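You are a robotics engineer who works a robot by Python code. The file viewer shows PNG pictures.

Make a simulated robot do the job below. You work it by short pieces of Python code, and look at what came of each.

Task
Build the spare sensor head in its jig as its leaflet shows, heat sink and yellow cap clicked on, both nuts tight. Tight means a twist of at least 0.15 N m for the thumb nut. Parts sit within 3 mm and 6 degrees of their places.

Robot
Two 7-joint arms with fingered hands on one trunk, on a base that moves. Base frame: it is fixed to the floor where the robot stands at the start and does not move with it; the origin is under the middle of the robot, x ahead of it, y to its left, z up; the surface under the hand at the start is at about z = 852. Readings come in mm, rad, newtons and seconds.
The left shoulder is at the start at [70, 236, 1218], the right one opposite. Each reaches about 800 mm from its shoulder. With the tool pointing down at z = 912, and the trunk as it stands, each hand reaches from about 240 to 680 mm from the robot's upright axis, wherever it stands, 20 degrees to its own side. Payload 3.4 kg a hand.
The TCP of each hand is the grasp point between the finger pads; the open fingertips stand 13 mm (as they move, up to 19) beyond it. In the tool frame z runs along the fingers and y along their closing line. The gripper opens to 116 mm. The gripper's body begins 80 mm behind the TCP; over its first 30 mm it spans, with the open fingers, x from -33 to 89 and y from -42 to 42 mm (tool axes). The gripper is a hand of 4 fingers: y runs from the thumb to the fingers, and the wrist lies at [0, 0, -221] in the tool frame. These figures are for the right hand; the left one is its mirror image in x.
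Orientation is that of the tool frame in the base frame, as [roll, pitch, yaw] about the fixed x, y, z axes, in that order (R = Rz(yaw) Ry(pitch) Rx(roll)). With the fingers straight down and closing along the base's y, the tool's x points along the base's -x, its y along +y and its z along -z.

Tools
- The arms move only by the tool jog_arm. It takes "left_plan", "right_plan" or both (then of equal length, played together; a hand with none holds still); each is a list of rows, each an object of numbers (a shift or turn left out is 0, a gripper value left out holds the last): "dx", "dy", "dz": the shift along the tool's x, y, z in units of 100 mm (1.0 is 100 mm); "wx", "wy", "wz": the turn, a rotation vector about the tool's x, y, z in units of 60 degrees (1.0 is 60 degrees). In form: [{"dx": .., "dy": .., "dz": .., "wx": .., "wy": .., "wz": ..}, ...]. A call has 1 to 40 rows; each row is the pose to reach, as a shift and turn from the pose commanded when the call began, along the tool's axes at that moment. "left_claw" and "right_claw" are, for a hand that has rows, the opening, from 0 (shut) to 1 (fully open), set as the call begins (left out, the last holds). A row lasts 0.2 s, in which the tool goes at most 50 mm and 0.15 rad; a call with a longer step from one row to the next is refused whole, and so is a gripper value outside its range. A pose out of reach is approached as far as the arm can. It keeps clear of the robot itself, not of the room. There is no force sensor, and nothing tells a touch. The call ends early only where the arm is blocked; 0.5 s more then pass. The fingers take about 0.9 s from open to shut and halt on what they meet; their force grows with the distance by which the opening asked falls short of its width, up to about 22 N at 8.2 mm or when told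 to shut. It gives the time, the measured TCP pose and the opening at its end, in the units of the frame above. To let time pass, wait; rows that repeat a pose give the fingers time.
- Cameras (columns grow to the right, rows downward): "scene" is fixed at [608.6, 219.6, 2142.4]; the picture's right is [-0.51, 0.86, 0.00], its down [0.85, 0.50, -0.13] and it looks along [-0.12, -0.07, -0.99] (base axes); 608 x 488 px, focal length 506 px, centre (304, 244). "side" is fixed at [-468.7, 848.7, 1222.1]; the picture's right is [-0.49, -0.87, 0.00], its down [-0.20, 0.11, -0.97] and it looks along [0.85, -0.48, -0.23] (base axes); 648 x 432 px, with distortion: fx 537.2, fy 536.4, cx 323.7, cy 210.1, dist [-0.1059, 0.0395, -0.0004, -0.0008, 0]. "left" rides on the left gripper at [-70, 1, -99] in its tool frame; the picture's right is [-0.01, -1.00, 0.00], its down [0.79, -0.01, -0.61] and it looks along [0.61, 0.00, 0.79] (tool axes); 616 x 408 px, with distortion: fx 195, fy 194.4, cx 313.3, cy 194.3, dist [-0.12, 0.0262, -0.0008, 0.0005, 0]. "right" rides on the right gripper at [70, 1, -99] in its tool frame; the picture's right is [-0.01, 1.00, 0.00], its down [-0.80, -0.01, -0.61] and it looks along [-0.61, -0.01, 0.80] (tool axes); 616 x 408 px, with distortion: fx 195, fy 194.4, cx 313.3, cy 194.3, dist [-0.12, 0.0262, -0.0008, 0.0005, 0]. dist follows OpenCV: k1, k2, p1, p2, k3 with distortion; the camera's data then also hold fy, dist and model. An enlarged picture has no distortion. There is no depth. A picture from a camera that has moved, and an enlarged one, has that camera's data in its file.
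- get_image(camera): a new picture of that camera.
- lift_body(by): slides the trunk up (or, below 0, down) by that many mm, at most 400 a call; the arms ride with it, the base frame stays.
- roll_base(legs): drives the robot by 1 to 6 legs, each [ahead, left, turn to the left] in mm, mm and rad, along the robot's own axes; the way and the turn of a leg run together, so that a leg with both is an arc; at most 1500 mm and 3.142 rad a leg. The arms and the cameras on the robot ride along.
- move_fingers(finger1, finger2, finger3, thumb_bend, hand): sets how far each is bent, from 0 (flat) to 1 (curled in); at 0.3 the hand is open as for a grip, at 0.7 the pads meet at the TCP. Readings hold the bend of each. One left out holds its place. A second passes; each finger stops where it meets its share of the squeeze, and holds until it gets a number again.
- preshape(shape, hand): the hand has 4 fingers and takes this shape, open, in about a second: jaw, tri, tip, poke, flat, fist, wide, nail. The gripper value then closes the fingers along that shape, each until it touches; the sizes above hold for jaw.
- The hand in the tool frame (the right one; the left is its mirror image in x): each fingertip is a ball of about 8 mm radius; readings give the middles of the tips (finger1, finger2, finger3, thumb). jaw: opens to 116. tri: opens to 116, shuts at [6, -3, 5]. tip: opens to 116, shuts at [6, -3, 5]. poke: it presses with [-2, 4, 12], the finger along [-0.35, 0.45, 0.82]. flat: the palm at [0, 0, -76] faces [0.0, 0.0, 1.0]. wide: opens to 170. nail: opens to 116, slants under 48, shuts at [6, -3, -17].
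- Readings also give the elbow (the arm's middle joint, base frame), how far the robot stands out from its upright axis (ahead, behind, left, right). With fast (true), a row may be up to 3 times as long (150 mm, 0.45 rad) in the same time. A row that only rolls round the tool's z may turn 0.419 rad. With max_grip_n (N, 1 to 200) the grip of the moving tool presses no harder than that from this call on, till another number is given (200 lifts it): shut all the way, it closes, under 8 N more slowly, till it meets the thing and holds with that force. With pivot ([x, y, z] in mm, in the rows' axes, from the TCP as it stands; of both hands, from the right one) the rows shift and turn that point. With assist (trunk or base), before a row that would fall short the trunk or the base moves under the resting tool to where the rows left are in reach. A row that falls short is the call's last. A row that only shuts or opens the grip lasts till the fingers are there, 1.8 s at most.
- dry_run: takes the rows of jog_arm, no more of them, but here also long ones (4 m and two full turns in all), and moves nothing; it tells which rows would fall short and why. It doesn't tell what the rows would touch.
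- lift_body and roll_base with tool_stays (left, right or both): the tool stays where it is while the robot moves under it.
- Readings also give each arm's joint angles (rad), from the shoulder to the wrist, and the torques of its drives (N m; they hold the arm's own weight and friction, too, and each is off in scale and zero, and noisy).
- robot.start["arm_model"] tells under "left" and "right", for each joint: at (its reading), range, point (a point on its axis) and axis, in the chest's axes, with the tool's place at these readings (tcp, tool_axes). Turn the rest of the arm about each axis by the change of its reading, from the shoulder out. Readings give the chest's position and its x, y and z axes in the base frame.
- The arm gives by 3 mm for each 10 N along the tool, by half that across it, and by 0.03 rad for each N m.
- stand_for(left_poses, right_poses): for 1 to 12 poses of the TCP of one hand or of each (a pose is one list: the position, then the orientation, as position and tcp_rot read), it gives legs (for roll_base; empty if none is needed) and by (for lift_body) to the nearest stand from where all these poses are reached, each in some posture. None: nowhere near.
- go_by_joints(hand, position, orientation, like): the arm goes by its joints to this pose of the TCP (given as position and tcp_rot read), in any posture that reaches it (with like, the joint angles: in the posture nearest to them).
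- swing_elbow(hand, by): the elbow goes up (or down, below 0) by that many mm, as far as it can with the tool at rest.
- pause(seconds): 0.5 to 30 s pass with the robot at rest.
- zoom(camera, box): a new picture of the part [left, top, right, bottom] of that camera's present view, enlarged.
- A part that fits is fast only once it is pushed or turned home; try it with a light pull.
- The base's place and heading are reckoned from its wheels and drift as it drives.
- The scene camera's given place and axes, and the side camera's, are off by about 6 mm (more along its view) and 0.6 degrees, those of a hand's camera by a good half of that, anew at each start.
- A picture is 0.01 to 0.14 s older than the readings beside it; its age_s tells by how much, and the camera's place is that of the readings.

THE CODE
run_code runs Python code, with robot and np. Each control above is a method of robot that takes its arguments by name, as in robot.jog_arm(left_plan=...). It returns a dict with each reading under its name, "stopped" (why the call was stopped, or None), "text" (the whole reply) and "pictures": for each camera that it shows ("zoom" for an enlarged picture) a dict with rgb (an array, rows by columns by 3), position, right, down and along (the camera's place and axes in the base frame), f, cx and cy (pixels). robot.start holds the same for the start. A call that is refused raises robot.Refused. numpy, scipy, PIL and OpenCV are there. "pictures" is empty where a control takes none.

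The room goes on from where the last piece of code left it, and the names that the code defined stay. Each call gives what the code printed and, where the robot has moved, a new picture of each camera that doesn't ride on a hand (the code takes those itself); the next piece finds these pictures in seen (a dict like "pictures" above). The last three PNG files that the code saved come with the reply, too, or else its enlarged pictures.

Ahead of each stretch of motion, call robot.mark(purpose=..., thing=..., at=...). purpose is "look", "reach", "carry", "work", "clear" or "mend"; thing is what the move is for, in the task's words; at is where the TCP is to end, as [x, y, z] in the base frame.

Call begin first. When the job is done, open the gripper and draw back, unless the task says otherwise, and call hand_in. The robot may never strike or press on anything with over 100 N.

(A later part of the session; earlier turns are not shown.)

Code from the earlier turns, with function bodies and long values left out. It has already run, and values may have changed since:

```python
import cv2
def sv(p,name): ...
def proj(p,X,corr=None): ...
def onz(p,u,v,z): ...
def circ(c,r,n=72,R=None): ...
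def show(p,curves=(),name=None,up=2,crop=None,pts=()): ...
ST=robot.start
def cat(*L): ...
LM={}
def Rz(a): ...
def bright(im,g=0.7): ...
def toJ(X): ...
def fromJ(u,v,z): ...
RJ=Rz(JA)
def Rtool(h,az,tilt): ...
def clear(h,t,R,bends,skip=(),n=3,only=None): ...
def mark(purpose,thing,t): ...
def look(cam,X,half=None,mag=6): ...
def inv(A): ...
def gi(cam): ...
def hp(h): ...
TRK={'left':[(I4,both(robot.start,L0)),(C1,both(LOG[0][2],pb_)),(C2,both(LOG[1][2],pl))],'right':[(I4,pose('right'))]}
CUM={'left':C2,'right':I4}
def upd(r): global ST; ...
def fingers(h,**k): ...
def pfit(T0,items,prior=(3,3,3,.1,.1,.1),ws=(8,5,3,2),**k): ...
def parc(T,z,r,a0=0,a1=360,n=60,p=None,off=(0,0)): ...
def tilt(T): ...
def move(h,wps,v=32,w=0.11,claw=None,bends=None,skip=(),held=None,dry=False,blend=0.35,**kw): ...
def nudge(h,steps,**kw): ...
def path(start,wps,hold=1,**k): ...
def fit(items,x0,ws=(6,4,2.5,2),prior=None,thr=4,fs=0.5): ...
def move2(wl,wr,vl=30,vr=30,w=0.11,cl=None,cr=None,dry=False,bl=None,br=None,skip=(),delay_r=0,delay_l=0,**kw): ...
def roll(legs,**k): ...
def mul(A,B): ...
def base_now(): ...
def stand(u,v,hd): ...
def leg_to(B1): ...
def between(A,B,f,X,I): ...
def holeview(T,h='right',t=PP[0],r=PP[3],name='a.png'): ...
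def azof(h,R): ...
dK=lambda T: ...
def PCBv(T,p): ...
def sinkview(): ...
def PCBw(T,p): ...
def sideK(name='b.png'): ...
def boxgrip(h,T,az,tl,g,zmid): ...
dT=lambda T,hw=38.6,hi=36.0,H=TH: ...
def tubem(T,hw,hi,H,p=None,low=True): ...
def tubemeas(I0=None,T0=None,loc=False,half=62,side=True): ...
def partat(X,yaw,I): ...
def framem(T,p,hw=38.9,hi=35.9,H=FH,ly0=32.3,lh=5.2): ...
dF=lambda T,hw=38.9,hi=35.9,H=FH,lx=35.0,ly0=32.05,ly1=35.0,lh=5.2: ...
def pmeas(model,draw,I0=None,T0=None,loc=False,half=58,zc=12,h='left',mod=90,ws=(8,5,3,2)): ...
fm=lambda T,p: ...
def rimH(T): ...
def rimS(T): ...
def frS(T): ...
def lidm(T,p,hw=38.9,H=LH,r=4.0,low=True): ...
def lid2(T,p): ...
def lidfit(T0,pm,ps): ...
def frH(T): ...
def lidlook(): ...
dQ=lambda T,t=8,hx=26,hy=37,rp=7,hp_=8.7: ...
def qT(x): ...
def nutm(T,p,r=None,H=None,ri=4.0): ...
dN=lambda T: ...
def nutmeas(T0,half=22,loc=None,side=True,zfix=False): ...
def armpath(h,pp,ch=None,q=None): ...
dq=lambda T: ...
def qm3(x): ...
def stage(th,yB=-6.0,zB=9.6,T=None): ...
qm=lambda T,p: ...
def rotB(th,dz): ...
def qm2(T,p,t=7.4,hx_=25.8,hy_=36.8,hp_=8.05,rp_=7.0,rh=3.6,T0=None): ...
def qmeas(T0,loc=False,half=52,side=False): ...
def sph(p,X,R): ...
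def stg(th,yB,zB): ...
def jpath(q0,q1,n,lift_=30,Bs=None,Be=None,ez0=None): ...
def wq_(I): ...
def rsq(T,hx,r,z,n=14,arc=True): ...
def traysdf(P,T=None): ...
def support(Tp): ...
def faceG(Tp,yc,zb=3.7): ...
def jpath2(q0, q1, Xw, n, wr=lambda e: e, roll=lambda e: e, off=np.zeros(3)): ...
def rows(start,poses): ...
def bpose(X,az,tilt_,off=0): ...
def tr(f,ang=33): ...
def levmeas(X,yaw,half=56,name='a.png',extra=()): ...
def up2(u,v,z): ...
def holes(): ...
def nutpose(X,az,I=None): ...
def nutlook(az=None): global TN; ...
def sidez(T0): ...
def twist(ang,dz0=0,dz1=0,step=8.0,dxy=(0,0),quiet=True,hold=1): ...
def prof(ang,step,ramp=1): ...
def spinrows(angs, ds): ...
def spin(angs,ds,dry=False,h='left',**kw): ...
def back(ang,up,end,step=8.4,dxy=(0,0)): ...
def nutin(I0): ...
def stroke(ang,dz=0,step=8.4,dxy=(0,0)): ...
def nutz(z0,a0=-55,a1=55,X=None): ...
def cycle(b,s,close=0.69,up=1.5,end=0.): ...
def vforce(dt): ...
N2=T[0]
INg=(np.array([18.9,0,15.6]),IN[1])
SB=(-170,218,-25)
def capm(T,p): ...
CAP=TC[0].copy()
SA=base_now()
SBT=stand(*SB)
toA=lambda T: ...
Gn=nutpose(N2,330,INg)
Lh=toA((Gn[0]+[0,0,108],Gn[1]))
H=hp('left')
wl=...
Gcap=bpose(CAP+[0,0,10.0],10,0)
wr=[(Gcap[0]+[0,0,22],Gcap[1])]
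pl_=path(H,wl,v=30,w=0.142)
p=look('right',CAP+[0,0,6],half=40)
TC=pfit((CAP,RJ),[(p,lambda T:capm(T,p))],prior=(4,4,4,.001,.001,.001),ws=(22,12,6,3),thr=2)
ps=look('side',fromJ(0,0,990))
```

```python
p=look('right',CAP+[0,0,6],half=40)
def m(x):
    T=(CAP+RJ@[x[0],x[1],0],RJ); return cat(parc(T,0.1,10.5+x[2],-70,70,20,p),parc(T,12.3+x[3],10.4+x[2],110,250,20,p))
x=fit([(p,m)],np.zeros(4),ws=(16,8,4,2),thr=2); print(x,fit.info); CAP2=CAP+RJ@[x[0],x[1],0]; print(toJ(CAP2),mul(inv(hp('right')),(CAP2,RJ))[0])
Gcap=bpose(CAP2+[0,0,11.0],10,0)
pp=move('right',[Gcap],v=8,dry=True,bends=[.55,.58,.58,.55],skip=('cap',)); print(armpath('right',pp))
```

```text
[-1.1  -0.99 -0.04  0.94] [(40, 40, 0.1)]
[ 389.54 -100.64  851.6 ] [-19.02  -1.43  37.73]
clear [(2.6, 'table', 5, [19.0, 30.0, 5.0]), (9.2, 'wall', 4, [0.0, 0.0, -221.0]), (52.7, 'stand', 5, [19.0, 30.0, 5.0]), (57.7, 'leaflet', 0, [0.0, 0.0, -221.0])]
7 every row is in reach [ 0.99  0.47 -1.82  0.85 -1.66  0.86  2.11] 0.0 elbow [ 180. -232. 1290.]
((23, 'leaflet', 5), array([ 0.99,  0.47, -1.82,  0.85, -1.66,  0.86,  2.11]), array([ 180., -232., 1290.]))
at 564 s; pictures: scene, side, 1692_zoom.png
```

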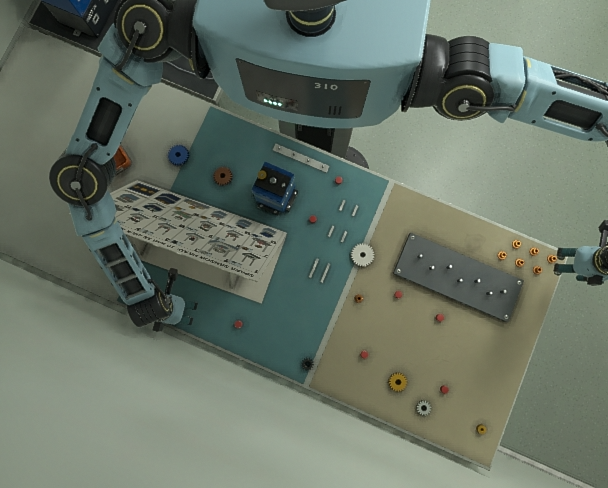

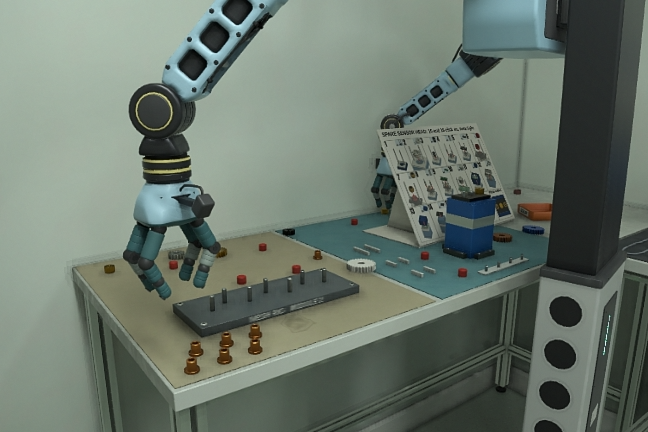

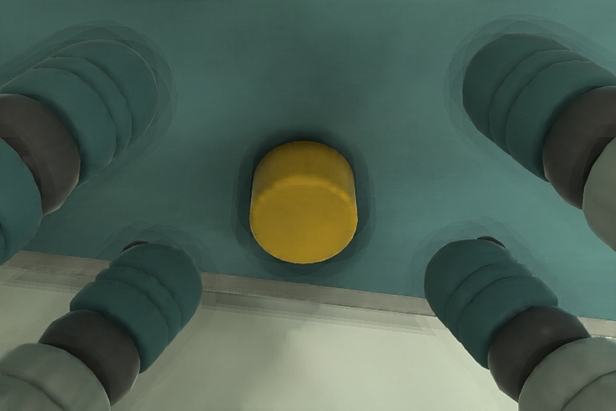

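```python
CAP=CAP2.copy(); Gcap=bpose(CAP+[0,0,10.7],10,0)
mark('reach','yellow cap',Gcap[0])
move('right',[Gcap],v=8)
CR,CH=10.46,13.24
def capm(T,p): return cat(parc(T,0.1,CR,-62,62,20,p),parc(T,CH,CR-.1,118,242,20,p))
def capin(T0,zs=3,tl=.002,half=26,h='right'):
    p=look(h,T0[0]+[0,0,7],half=half)
    T=pfit(T0,[(p,lambda T:capm(T,p))],prior=(3,3,zs,tl,tl,.001),ws=(22,12,6,3,2),thr=2); I=mul(inv(hp(h)),T)
    print(toJ(T[0]),fit.info,'tilt',tilt(T),'in tool',I[0].round(2))
    im=show(p,[parc(T,CH,CR-.1),parc(T,0,CR)]).astype(float); sv(np.clip((im/255)**0.7*290,0,255).astype(np.uint8),'a.png'); return T,I
TC,IC=capin((CAP,RJ)); print(ST['right_joint torques'])
```

```text
right 7 rows t=566.0 at [ 371.54 -104.45  867.87] err [ 0.13 -0.24  0.49] mm [-0.08 -0.12 -0.36] deg grip 44.7 elbow [ 178. -233. 1289.] chest 1435.6 q [ 1.    0.48 -1.82  0.86 -1.67  0.86  2.12]
[ 390.04 -100.62  851.46] [(40, 40, 0.21)] tilt [-0. -0.] in tool [-18.86   0.67  16.44]
Traceback (most recent call last):
  File "code359", line 11, in <module>
    TC,IC=capin((CAP,RJ)); print(ST['right_joint torques'])
          ~~~~~^^^^^^^^^^
  File "code359", line 10, in capin
    im=show(p,[parc(T,CH,CR-.1),parc(T,0,CR)]).astype(float); sv(np.clip((im/255)**0.7*290,0,255).astype(np.uint8),'a.png'); return T,I
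       ~~~~^^^^^^^^^^^^^^^^^^^^^^^^^^^^^^^^^^^
  File "code10", line 58, in show
    else: cv2.polylines(im,[np.round(q*16).astype(np.int32)],False,cols[i%6],1,cv2.LINE_AA,4)
          ~~~~~~~~~~~~~^^^^^^^^^^^^^^^^^^^^^^^^^^^^^^^^^^^^^^^^^^^^^^^^^^^^^^^^^^^^^^^^^^^^^^
cv2.error: OpenCV(4.12.0) /io/opencv/modules/imgproc/src/drawing.cpp:2458: error: (-215:Assertion failed) p.checkVector(2, CV_32S) >= 0 in function 'polylines'
at 566 s; pictures: scene, side, 1697_zoom.png
```

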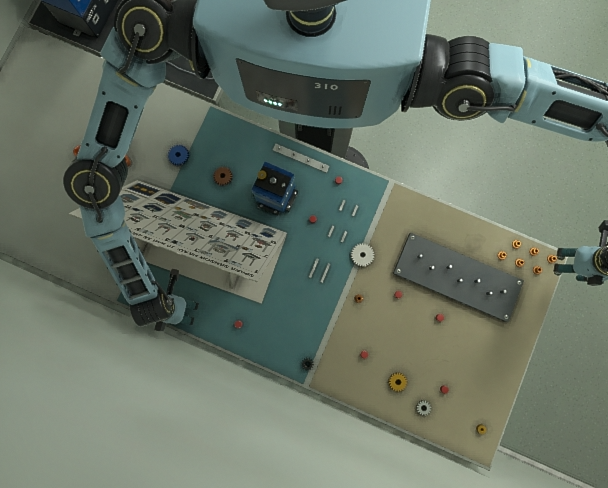

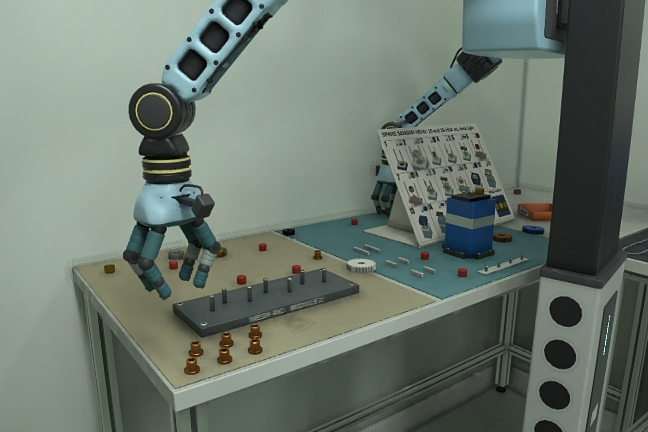

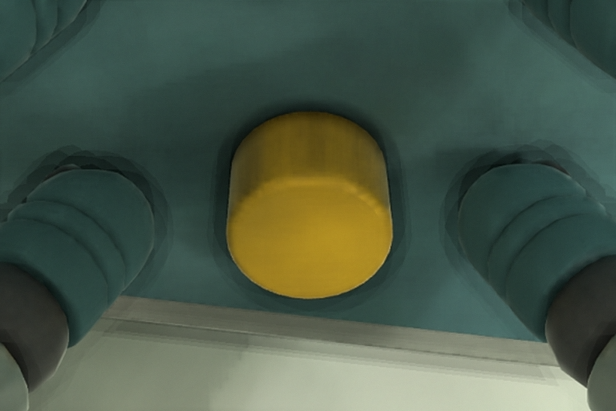

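```python
def capin(T0,zs=3,tl=.002,half=26,h='right'):
    p=look(h,T0[0]+[0,0,7],half=half)
    T=pfit(T0,[(p,lambda T:capm(T,p))],prior=(3,3,zs,tl,tl,.001),ws=(22,12,6,3,2),thr=2); I=mul(inv(hp(h)),T)
    print(toJ(T[0]),fit.info,'tilt',tilt(T),'in tool',I[0].round(2))
    im=show(p,[circ(T[0]+T[1][:,2]*CH,CR-.1),circ(T[0],CR)]).astype(float); sv(np.clip((im/255)**0.7*290,0,255).astype(np.uint8),'a.png'); return T,I
nudge('right',[[0,0,-1.7]]); print(ST['right_joint torques'])
TC,IC=capin((CAP,RJ))
fingers('right',finger2=0.71,finger3=0.71); print(ST['right_joint torques'])
TC,IC=capin((CAP,RJ),tl=.05)
```

```text
right 1 rows t=566.5 at [ 371.53 -105.55  866.28] err [ 0.17 -1.2   0.36] mm [-0.06  0.04 -0.23] deg grip 44.7 elbow [ 180. -233. 1292.] chest 1435.6 q [ 0.99  0.48 -1.82  0.86 -1.67  0.85  2.12]
[11.6, 2.35, 3.44, 0.29, -0.02, -0.01, -0.12]
[ 390.43 -100.81  851.4 ] [(40, 40, 0.18)] tilt [-0. -0.] in tool [-19.43   1.51  14.87]
t 567.5 bend [0.55, 0.64, 0.64, 0.55] tips [[18.2, 29.7, 5.0], [-18.5, 16.3, 7.2], [-19.1, -16.6, 5.9], [17.7, -31.0, 5.2]] w 44.7
[11.71, 2.87, 3.1, 0.73, -0.14, 0.03, -0.06]
[ 390.81 -101.97  851.84] [(40, 40, 0.15)] tilt [-0.49  0.07] in tool [-19.57  -0.28  15.48]
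at 568 s; pictures: scene, side, a.png
```

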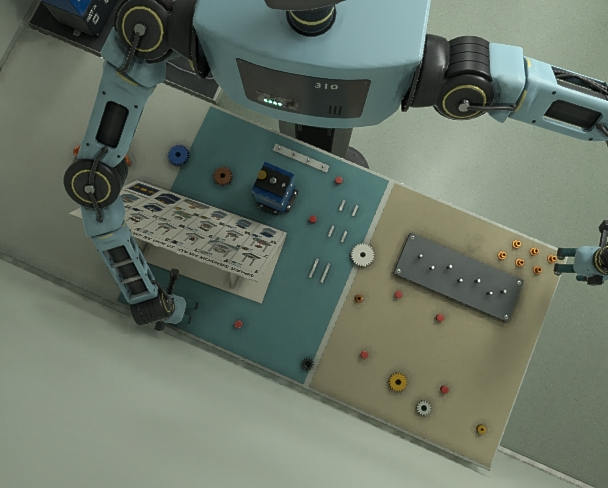

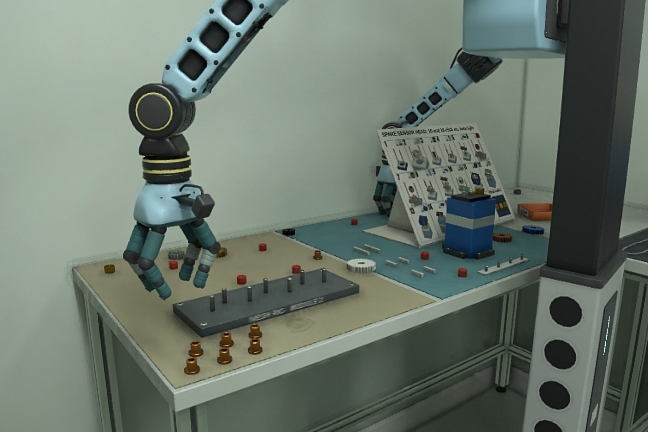

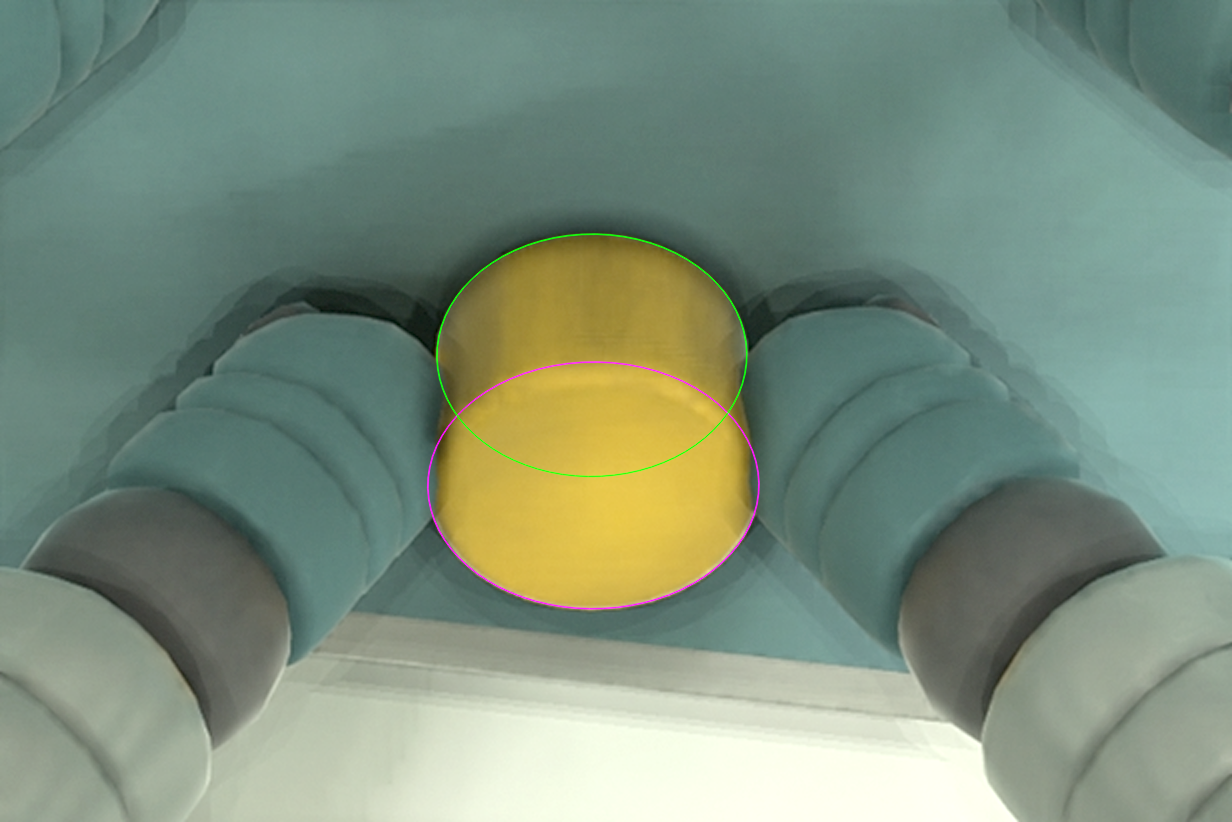

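```python
H=hp('right'); Rw=bpose(fromJ(345,-150,1160),10,0)
mark('carry','yellow cap',Rw[0])
move('right',[(H[0]+RJ@[-3,0,32],H[1])],v=9)
print(ST['right_fingertips'])
TC,IC=capin(mul(hp('right'),IC),tl=.05)
```

```text
right 8 rows t=569.4 at [ 369.04 -105.18  898.34] err [ 0.56 -0.24  0.27] mm [ 0.04 -0.1  -0.11] deg grip 44.7 elbow [ 188. -260. 1314.] chest 1435.4 q [ 1.07  0.58 -1.83  1.06 -1.72  0.9   2.23]
[[18.2, 29.7, 5.0], [-18.5, 16.3, 7.2], [-19.0, -16.9, 6.8], [17.7, -31.0, 5.2]]
[ 388.8  -102.29  881.94] [(40, 40, 0.2)] tilt [-0.52  0.37] in tool [-19.93  -0.47  16.45]
at 569 s; pictures: scene, side, a.png
```

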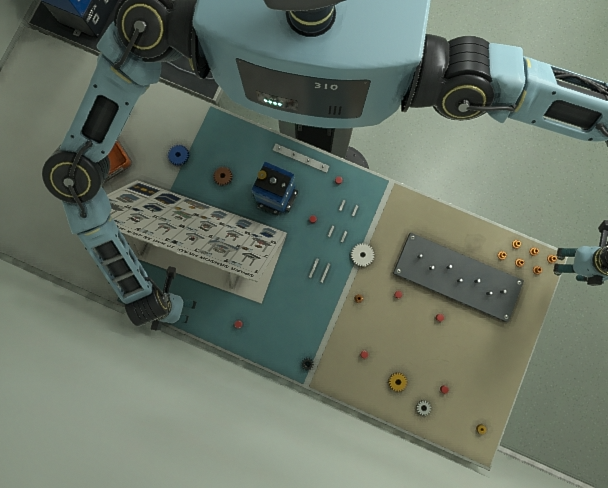

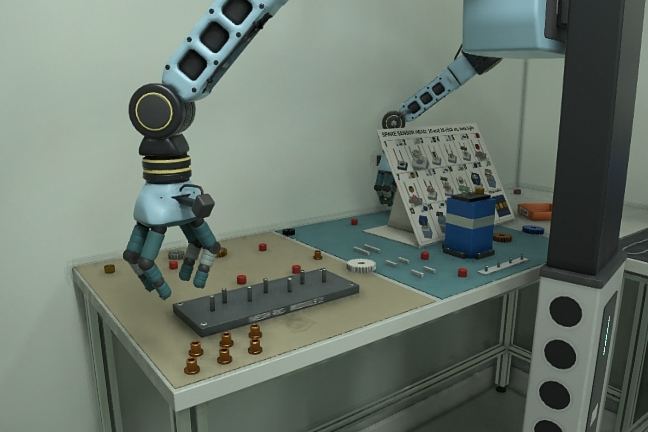

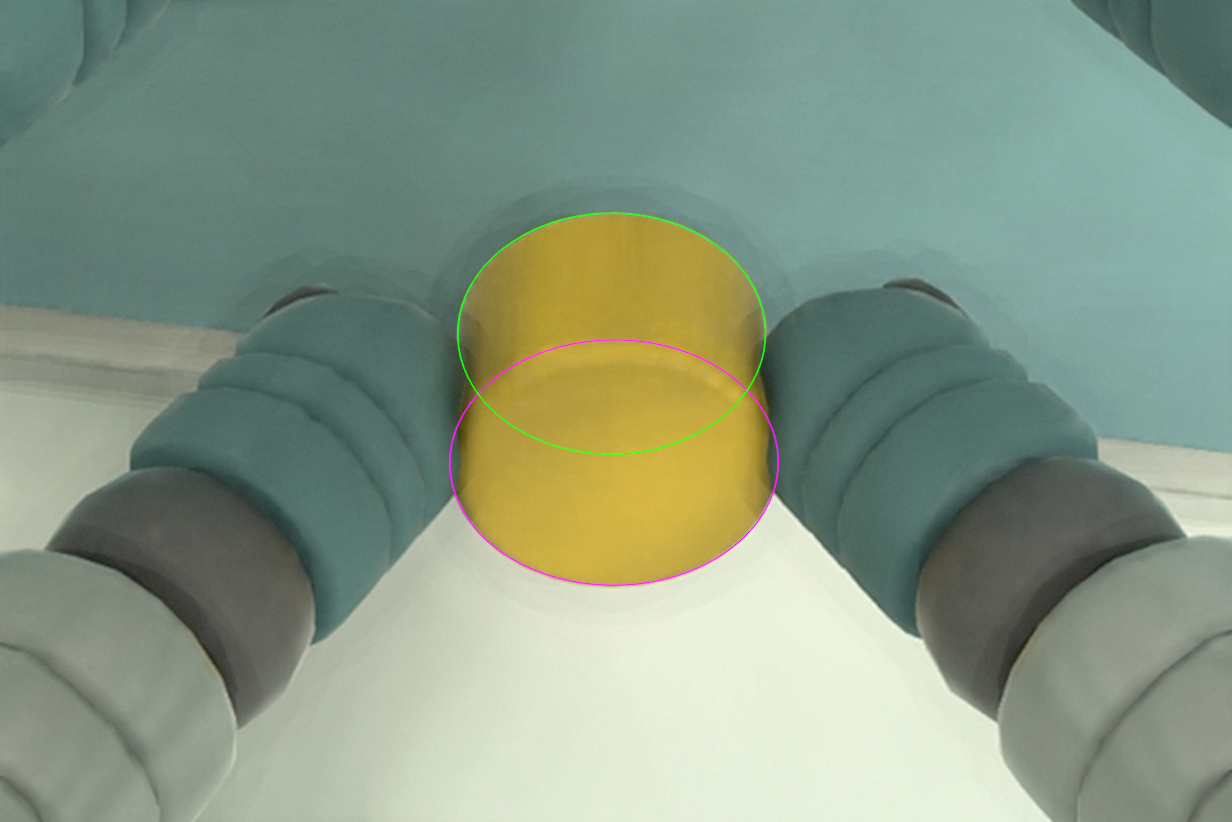

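```python
def capI(I0,bright_=False):
    H=hp('right'); T0=mul(H,I0); p=look('right',T0[0]+[0,0,7],half=26)
    T=pfit(T0,[(p,lambda T:capm(T,p))],prior=(3,3,3,.1,.1,.001),ws=(12,6,3,2),thr=2); I=mul(inv(H),T)
    print('t',ST['time_s'],fit.info,'tilt',tilt(T),'cap in tool',I[0].round(2),'mid',(I[0]+I[1][:,2]*9.4).round(2))
    im=show(p,[circ(T[0]+T[1][:,2]*CH,CR-.1),circ(T[0],CR)]).astype(float); sv(np.clip((im/255)**0.7*290,0,255).astype(np.uint8),'a.png'); return I
IC=capI(IC)
H=hp('right'); Rw=bpose(fromJ(372,-150,1156),10,0)
wps=[(H[0]+RJ@[0,-8,120],H[1]),Rw]
pp=move('right',wps,v=30,dry=True,bends=[.55,.64,.64,.55],skip=('cap',)); print(armpath('right',pp))
RB=mul(SBT,mul(inv(SA),Rw)); print('after drive',toJ(RB[0]),azof('right',RB[1]))
lg=leg_to(SBT); print(lg)
for f in np.linspace(0,1,9):
    th=lg[2]*f; d=Rz(th/2)@np.array([lg[0],lg[1],0])*f*np.sinc(th/2/np.pi); Bf=mul(SA,(d,Rz(th)))
    Tr=mul(Bf,mul(inv(SA),Rw)); Tl=mul(Bf,mul(inv(SA),hp('left')))
    print(toJ(Bf[0])[:2].round(0),'R',toJ(Tr[0]).round(0),sorted(clear('right',*Tr,[.55,.64,.64,.55],('cap',),n=4))[:1],'L',toJ(Tl[0]).round(0),sorted(clear('left',*Tl,[.58]*4,(),n=4))[:1])
```

```text
t 569.4 [(40, 40, 0.19)] tilt [-0.49  0.31] cap in tool [-19.94  -0.4   16.54] mid [-19.89  -0.35   7.14]
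clear [(11.5, 'wall', 0, [0.0, 0.0, -221.0]), (26.2, 'leaflet', 5, [89.0, 12.0, -96.0]), (35.6, 'table', 0, [19.0, 30.0, 5.0]), (62.7, 'stand', 0, [19.0, 30.0, 5.0])]
13 every row is in reach [ 1.56  1.11 -1.72  1.79 -1.61  1.42  2.33] 0.0 elbow [ 151. -377. 1430.]
((28, 'wall', 0), array([ 1.56,  1.11, -1.72,  1.79, -1.61,  1.42,  2.33]), array([ 151., -377., 1430.]))
after drive [ 125.   -250.59 1161.2 ] 331.19046329144356
[-18.718294715814977, 193.85121515754244, -0.6773541967379126]
[-170.   27.] R [ 353. -153. 1161.] [(26.7, 'wall', [0.0, 0.0, -221.0])] L [-94. 723. 972.] [(75.4, 'rig', [19.0, 25.0, 5.0])]
[-177.   50.] R [ 329. -174. 1161.] [(50.9, 'wall', [0.0, 0.0, -221.0])] L [-42. 737. 972.] [(75.7, 'rig', [19.0, 25.0, 5.0])]
[-182.   74.] R [ 303. -192. 1161.] [(40.9, 'leaflet', [19.0, -30.0, 5.0])] L [ 10. 747. 972.] [(80.0, 'rig', [19.0, 25.0, 5.0])]
[-185.   98.] R [ 276. -208. 1161.] [(30.9, 'leaflet', [19.0, -30.0, 5.0])] L [ 64. 752. 972.] [(82.6, 'rig', [19.0, 25.0, 5.0])]
[-186.  122.] R [ 247. -221. 1161.] [(31.7, 'leaflet', [-19.0, -17.0, 5.0])] L [117. 753. 972.] [(88.6, 'rig', [-19.0, 25.0, 5.0])]
[-185.  147.] R [ 218. -233. 1161.] [(33.1, 'leaflet', [-19.0, 17.0, 5.0])] L [170. 750. 972.] [(106.4, 'table', [-19.0, -25.0, 5.0])]
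[-182.  171.] R [ 187. -241. 1161.] [(50.5, 'leaflet', [-19.0, 17.0, 5.0])] L [223. 742. 972.] [(106.4, 'table', [-19.0, -25.0, 5.0])]
[-177.  195.] R [ 156. -247. 1161.] [(75.9, 'leaflet', [-19.0, 17.0, 5.0])] L [275. 729. 972.] [(103.2, 'nut2', [19.0, -25.0, 5.0])]
[-170.  218.] R [ 125. -251. 1161.] [(103.0, 'leaflet', [-19.0, 17.0, 5.0])] L [326. 712. 972.] [(54.1, 'wall', [-0.0, 0.0, -221.0])]
at 569 s; pictures: scene, side, a.png
```

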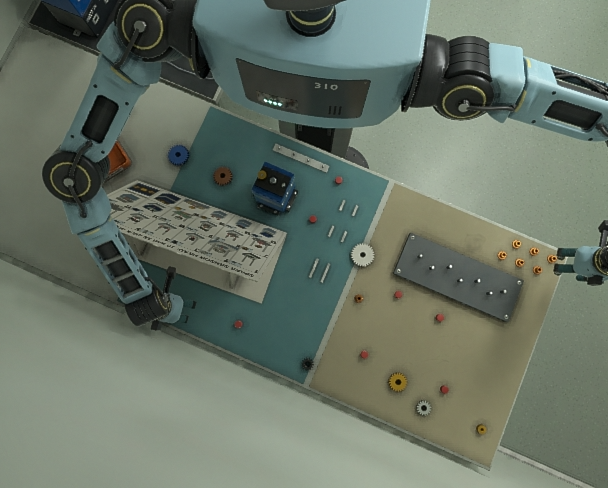

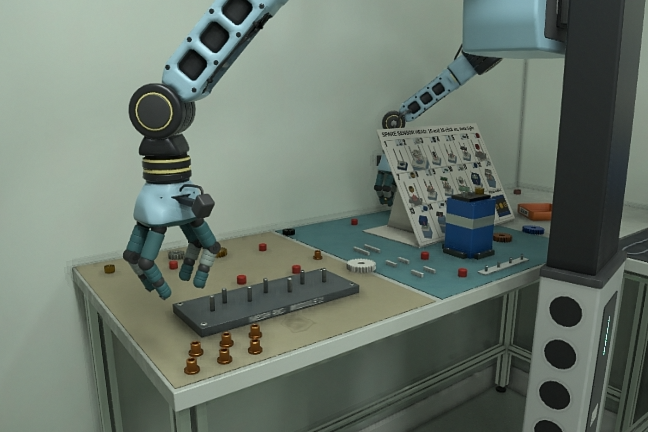

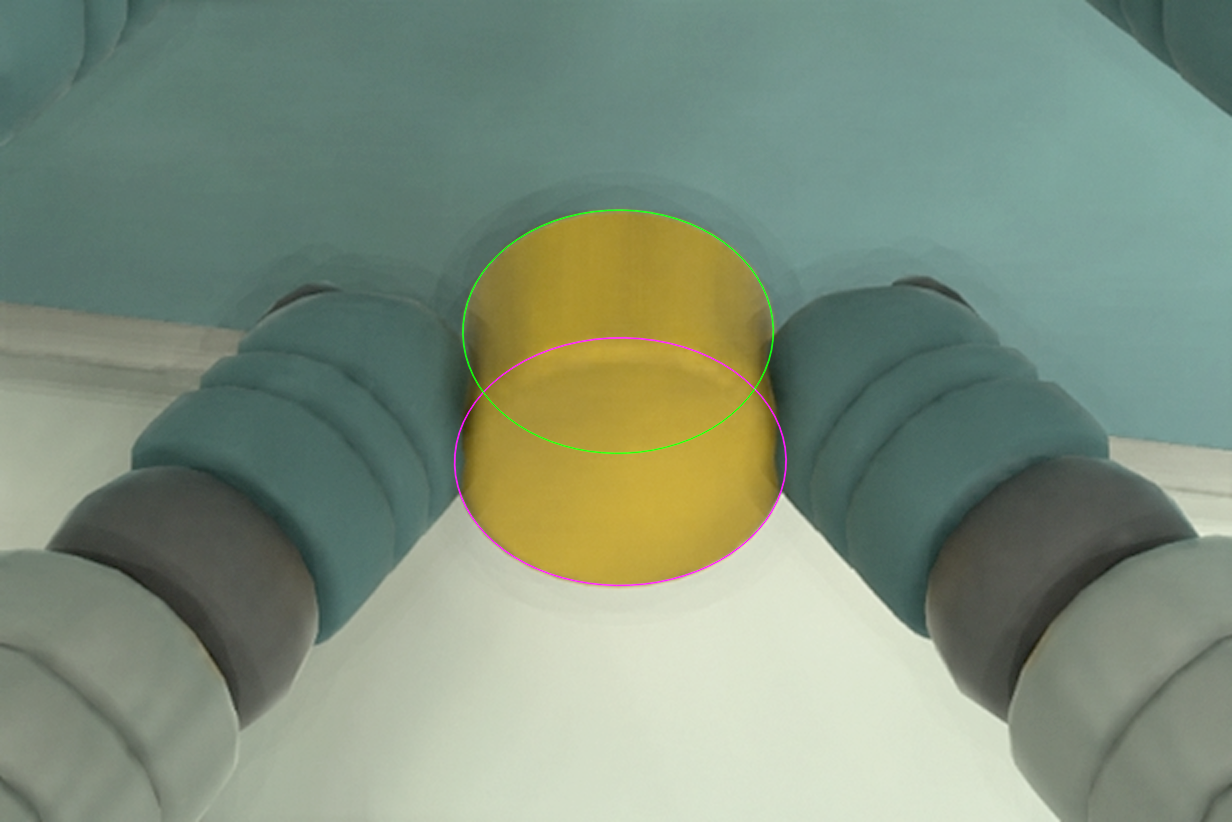

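```python
move('right',wps,v=30)
IC=capI(IC)
assert abs(IC[0][0]+19.9)<1 and ST['right_position'][2]>1155
mark('reach','second brass thumb nut',Gn[0])
roll([leg_to(SBT)])
IC=capI(IC)
print(toJ(hp('left')[0]),toJ(hp('right')[0]),ST['chest position'],ST['left_joint angles'],toJ(ST['left_elbow']))
p=gi('right'); sv(p['rgb'],'b.png'); p=gi('left'); sv(p['rgb'],'c.png')
```

```text
right 13 rows t=572.2 at [ 352.76 -154.52 1161.32] err [-0.04 -1.42  0.28] mm [0.11 0.18 0.21] deg grip 44.7 elbow [ 148. -377. 1434.] chest 1435.3 q [ 1.59  1.11 -1.75  1.8  -1.59  1.41  2.31]
t 572.2 [(40, 40, 0.2)] tilt [0.23 0.15] cap in tool [-20.24  -0.37  16.69] mid [-20.25  -0.33   7.29]
base [210.5   -4.3    0.37] -> [185.6, 182.8, -0.332] t 574.6
t 574.6 [(40, 40, 0.2)] tilt [-0.32  0.32] cap in tool [-20.48  -0.48  16.5 ] mid [-20.37  -0.41   7.1 ]
[334.54 700.35 972.55] [ 115.09 -259.4  1160.42] [187.8, 183.9, 1434.7] [0.407, 1.574, -1.365, 1.162, -1.038, 0.723, 0.827] [ 130.63  638.95 1411.7 ]
at 575 s; pictures: scene, side, a.png, b.png, c.png
```

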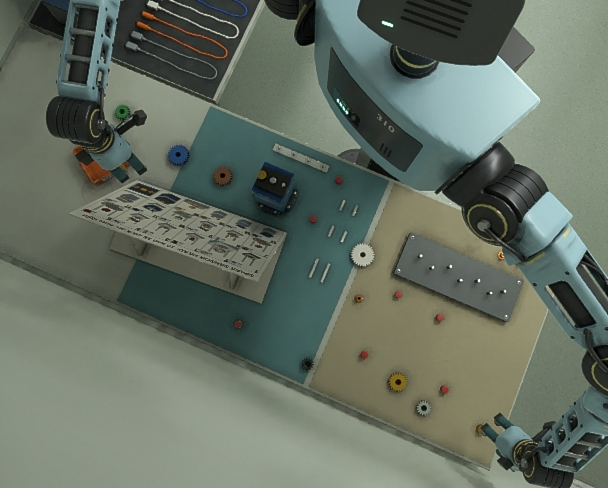

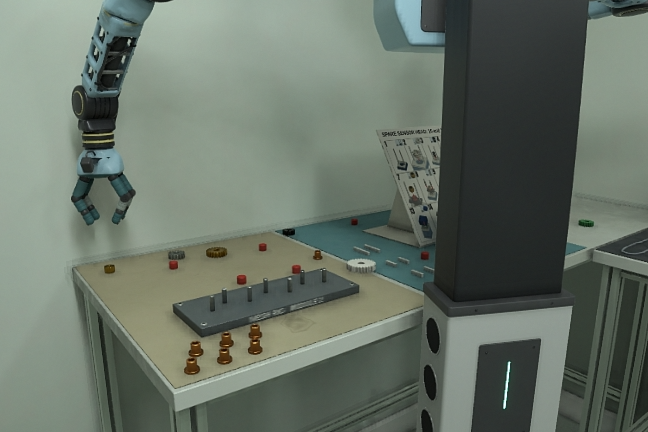

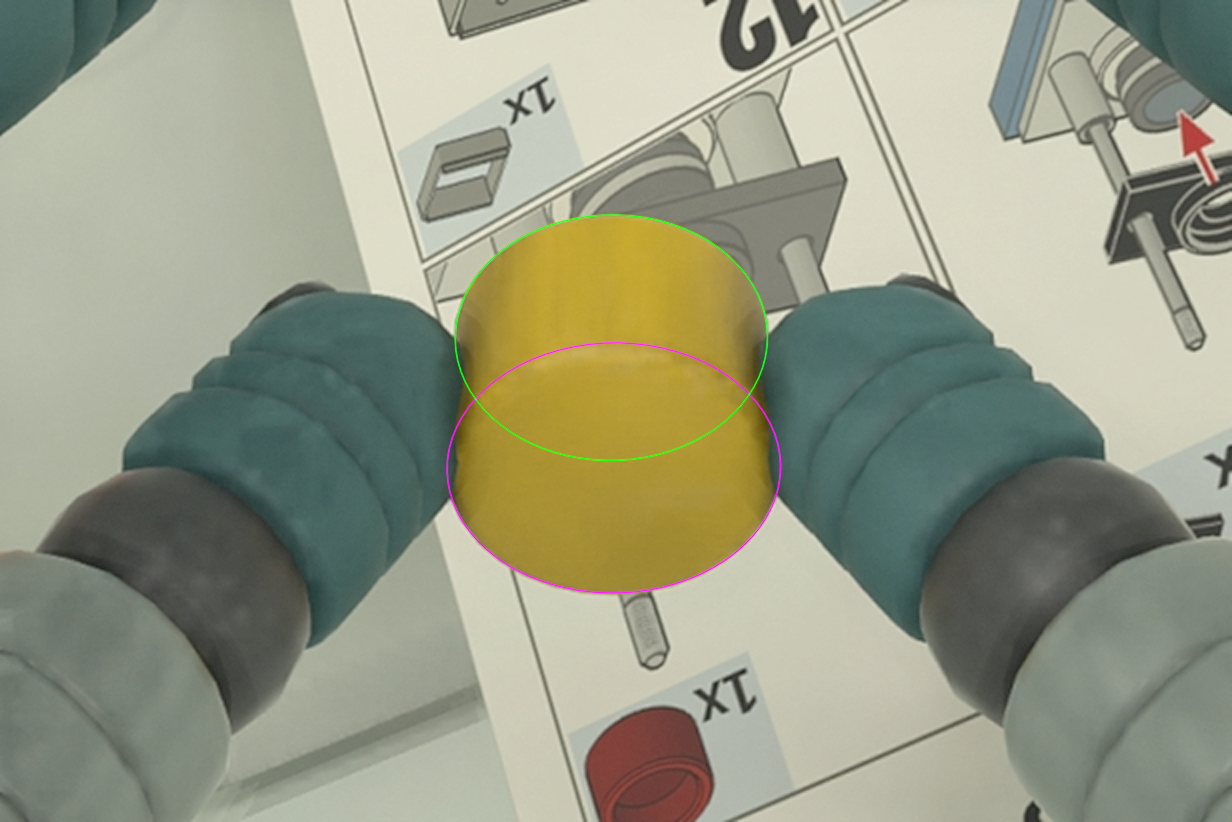

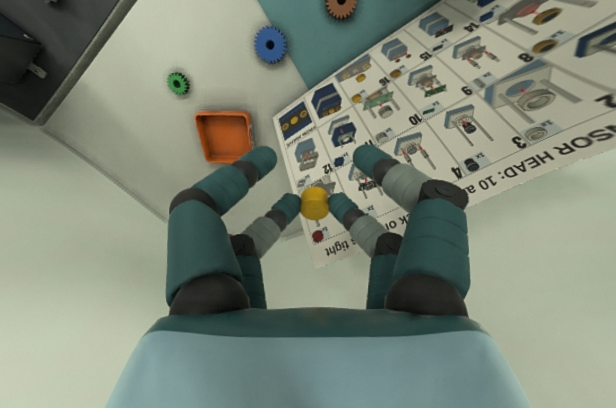

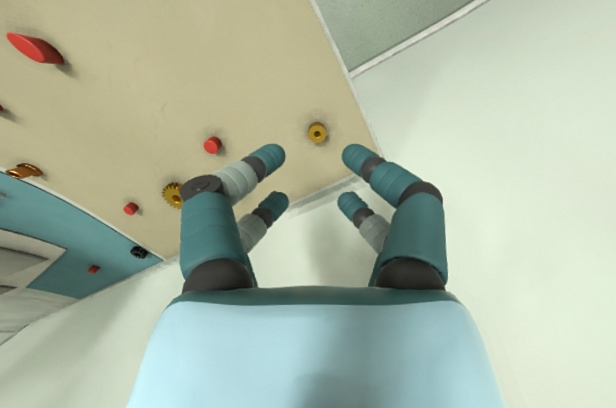

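```python
p=look('scene',fromJ(-20,-150,852),half=190)
g=[np.array([fromJ(u,v,852) for v in np.linspace(-320,40,20)]) for u in (-100,-50,0,50,100)]+[np.array([fromJ(u,v,852) for u in np.linspace(-150,110,20)]) for v in (-250,-200,-150,-100,-50)]
im=bright(p['rgb']); im=cv2.resize(im,None,fx=2,fy=2,interpolation=cv2.INTER_CUBIC)
for c in g:
    q=np.array([proj(p,X) for X in c])*2; cv2.polylines(im,[q.astype(np.int32)],False,(255,255,0),1); j=toJ(c[0]); cv2.putText(im,'%d,%d'%(round(j[0]),round(j[1])),tuple(q[0].astype(int)),0,.5,(255,0,0),1)
sv(im,'a.png')
print({k:toJ(v).round(0).tolist() for k,v in LM.items()})
```

```text
{'jf_l': [46.0, 20.0, 863.0], 'jf_r': [46.0, -20.0, 863.0], 'jl_f': [20.0, 46.0, 863.0], 'jl_n': [-20.0, 46.0, 863.0], 'jn_l': [-46.0, 20.0, 863.0], 'jn_r': [-46.0, -20.0, 863.0], 'jr_f': [20.0, -46.0, 863.0], 'jr_n': [-20.0, -46.0, 863.0], 'rodL': [-0.0, 27.0, 996.0], 'rodR': [-0.0, -27.0, 996.0], 'g_fl': [62.0, 661.0, 869.0], 'g_fr': [62.0, 371.0, 869.0], 'g_nl': [-32.0, 661.0, 869.0], 'g_nr': [-32.0, 371.0, 869.0]}
at 575 s; pictures: a.png
```

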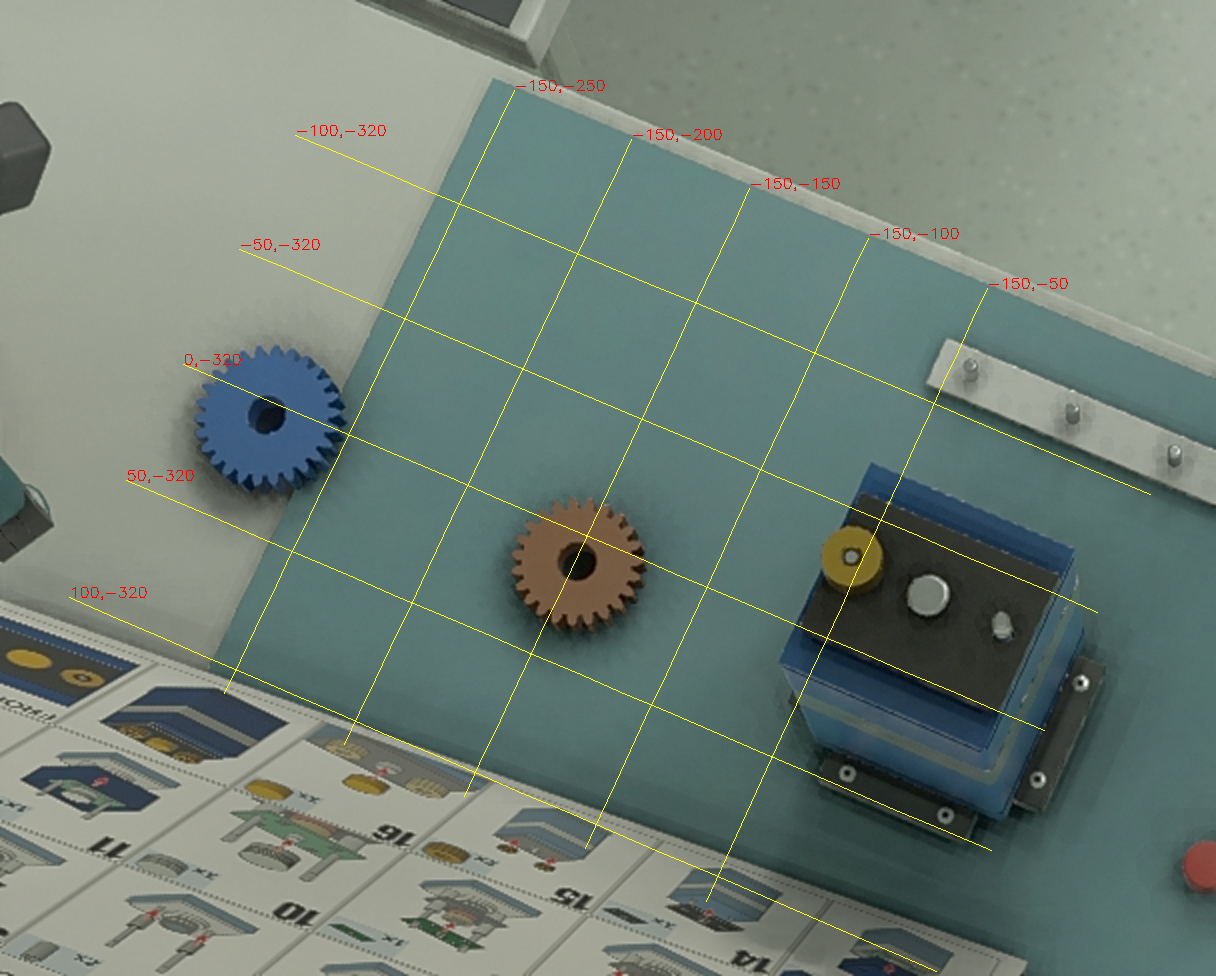

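```python
SPOT=fromJ(-72,-302,850)
Rr=Rtool('right',90,0); Gs=(SPOT-Rr@IC[0],Rr); print(toJ(Gs[0]))
H=hp('right')
wps=[(fromJ(20,-300,1060),Rtool('right',25,0)),(Gs[0]+[0,0,50],Rtool('right',84,0)),(Gs[0]+[0,0,4],Rr)]
pp=move('right',wps,v=32,w=0.14,dry=True,bends=[.55,.64,.64,.55],skip=('cap',)); print(armpath('right',pp)); print(np.array([toJ(p[0]) for p in pp]).round(0)[-6:])
```

```text
[ -72.48 -322.48  866.5 ]
clear [(5.3, 'table', 18, [19.0, 30.0, 5.0]), (27.8, 'o13', 18, [-19.0, -29.0, -14.0]), (94.9, 'o14', 18, [19.0, -31.0, 2.0]), (101.1, 'tray', 18, [19.0, -50.0, -40.0])]
20 every row is in reach [ 1.06  1.15 -2.13  1.43 -1.73  0.53 -0.03] 0.0 elbow [-222. -290. 1356.]
((231, 'leaflet', 18), array([ 1.06,  1.15, -2.13,  1.43, -1.73,  0.53, -0.03]), array([-222., -290., 1356.]))
[[ -60. -319.  936.]
 [ -71. -322.  915.]
 [ -72. -322.  891.]
 [ -72. -322.  876.]
 [ -72. -322.  870.]
 [ -72. -322.  870.]]
at 575 s; pictures: scene, side
```

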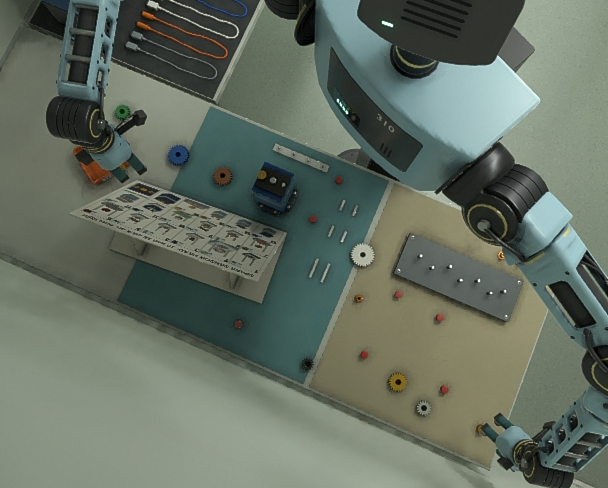

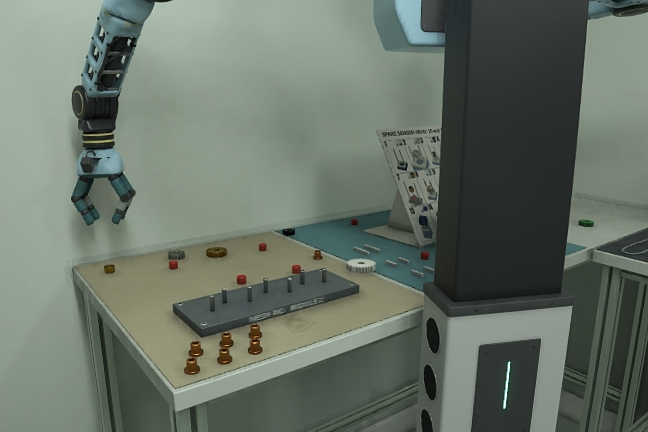

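```python
p=look('left',N2+[0,0,6],half=70)
im=p['rgb'].astype(float); msk=(im[...,0]-im[...,2]>70)&(im[...,1]-im[...,2]>45)&(im[...,0]<im[...,1]*1.5)
from scipy import ndimage as ndi
lab,n=ndi.label(ndi.binary_fill_holes(msk)); k=1+np.argmax(ndi.sum(msk,lab,range(1,n+1))); cy,cx=ndi.center_of_mass(lab==k)
X=onz(p,cx,cy,858.5); print(toJ(X))
T=pfit((np.r_[X[:2],851.6],RJ),[(p,lambda T:nutm(T,p))],prior=(4,4,.01,.001,.001,.001),ws=(12,7,4,2),thr=2); print(toJ(T[0]),fit.info); N2L=T[0]
show(p,dN(T),name='a.png')
Gn=nutpose(N2L,330,INg); wl=[(Gn[0]+[0,0,24],Gn[1])]
move2(wl,wps,vl=14,vr=32,w=0.14,dry=True,bl=[.58]*4,skip=('nut2',))
print(robot.dry_run(left_plan=rows(hp('left'),[Gn]))['text'][:300])
```

```text
[342.08 700.39 858.5 ]
[340.99 701.03 851.6 ] [(105, 114, 0.34)]
L clear [(26.0, 'table', 8, [-19.0, 25.0, 5.0]), (45.6, 'wall', 0, [-0.0, 0.0, -221.0]), (83.2, 'o6', 8, [19.0, 39.0, -21.0])]
20 hands apart 861 every row is in reach
left fingertips at the last pose, as now bent (base frame): [[589.0, 720.0, 888.0], [624.0, 705.0, 889.0], [644.0, 752.0, 888.0], [608.0, 766.0, 888.0]]
right fingertips at the last pose, as now bent (base frame): [[325.0, -361.0, 869.0], [334.0, -321.0, 867.0], [366.0, -317.0, 867.0], [384.0, -352.0, 869.0]]
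left [ 0.34  1.26 -1.37  0.75 -0.89  0.7   0.63] 0.0 elbow [ 143.  605. 1334.]
right [ 1.06  1.15 -2.13  1.43 -1.73  0.53 -0.03] 0.0 elbow [-222. -290. 1356.]
every row is in reach
left fingertips at the last pose, as now bent (base frame): [[589.0, 720.0, 864.0], [624.0, 705.0, 865.0], [644.0, 752.0, 864.0], [608.0, 766.0, 864.0]]
at 575 s; pictures: scene, side, a.png
```

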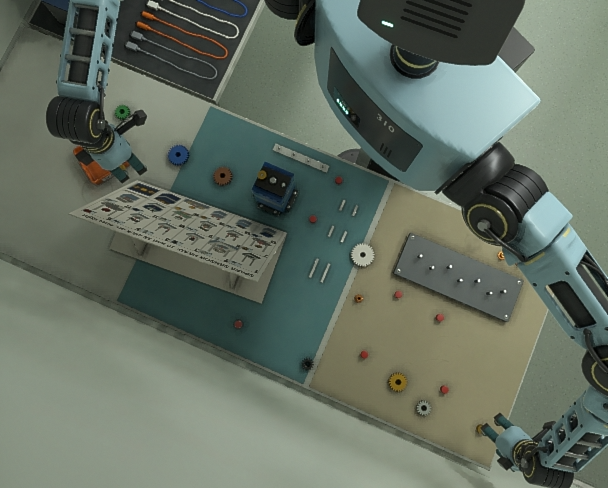

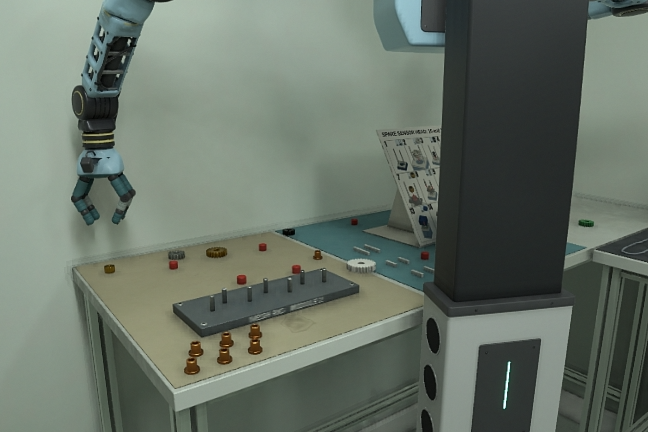

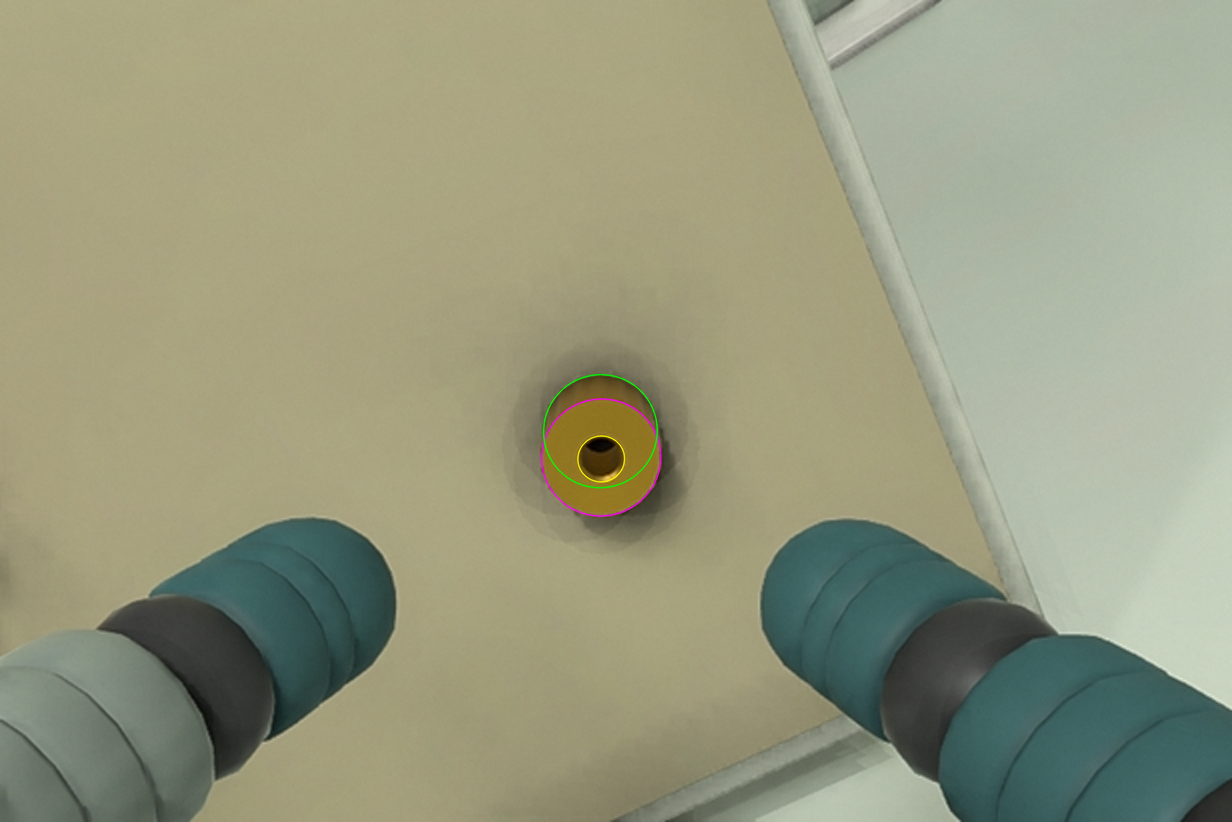

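```python
mark('carry','yellow cap (set beside the jig till the nuts are on); left hand reaches for the second nut',Gs[0])
move2(wl,wps,vl=14,vr=32,w=0.14)
IC=capI(IC); print(toJ(mul(hp('right'),IC)[0]),ST['right_joint torques'])
```

```text
left 20 rows t=579.7 at [325.39 713.06 891.49] err [0.44 2.65 0.29] mm [-0.23  0.06 -0.  ] deg grip 34.4 elbow [ 141.  612. 1337.] chest 1435.9 q [ 0.33  1.27 -1.36  0.76 -0.9   0.7   0.63]
right 20 rows t=579.7 at [ -70.65 -321.14  874.39] err [1.65 1.56 3.89] mm [0.12 0.05 0.15] deg grip 44.7 elbow [-222. -290. 1359.] chest 1435.9 q [ 1.04  1.17 -2.09  1.44 -1.74  0.55 -0.03]
t 579.7 [(40, 40, 0.25)] tilt [-0.34 -0.1 ] cap in tool [-20.95  -0.47  16.65] mid [-20.95  -0.41   7.25]
[ -70.25 -300.15  857.79] [6.74, 5.82, 2.94, 0.45, -0.17, -0.03, -0.07]
at 580 s; pictures: scene, side, a.png
```

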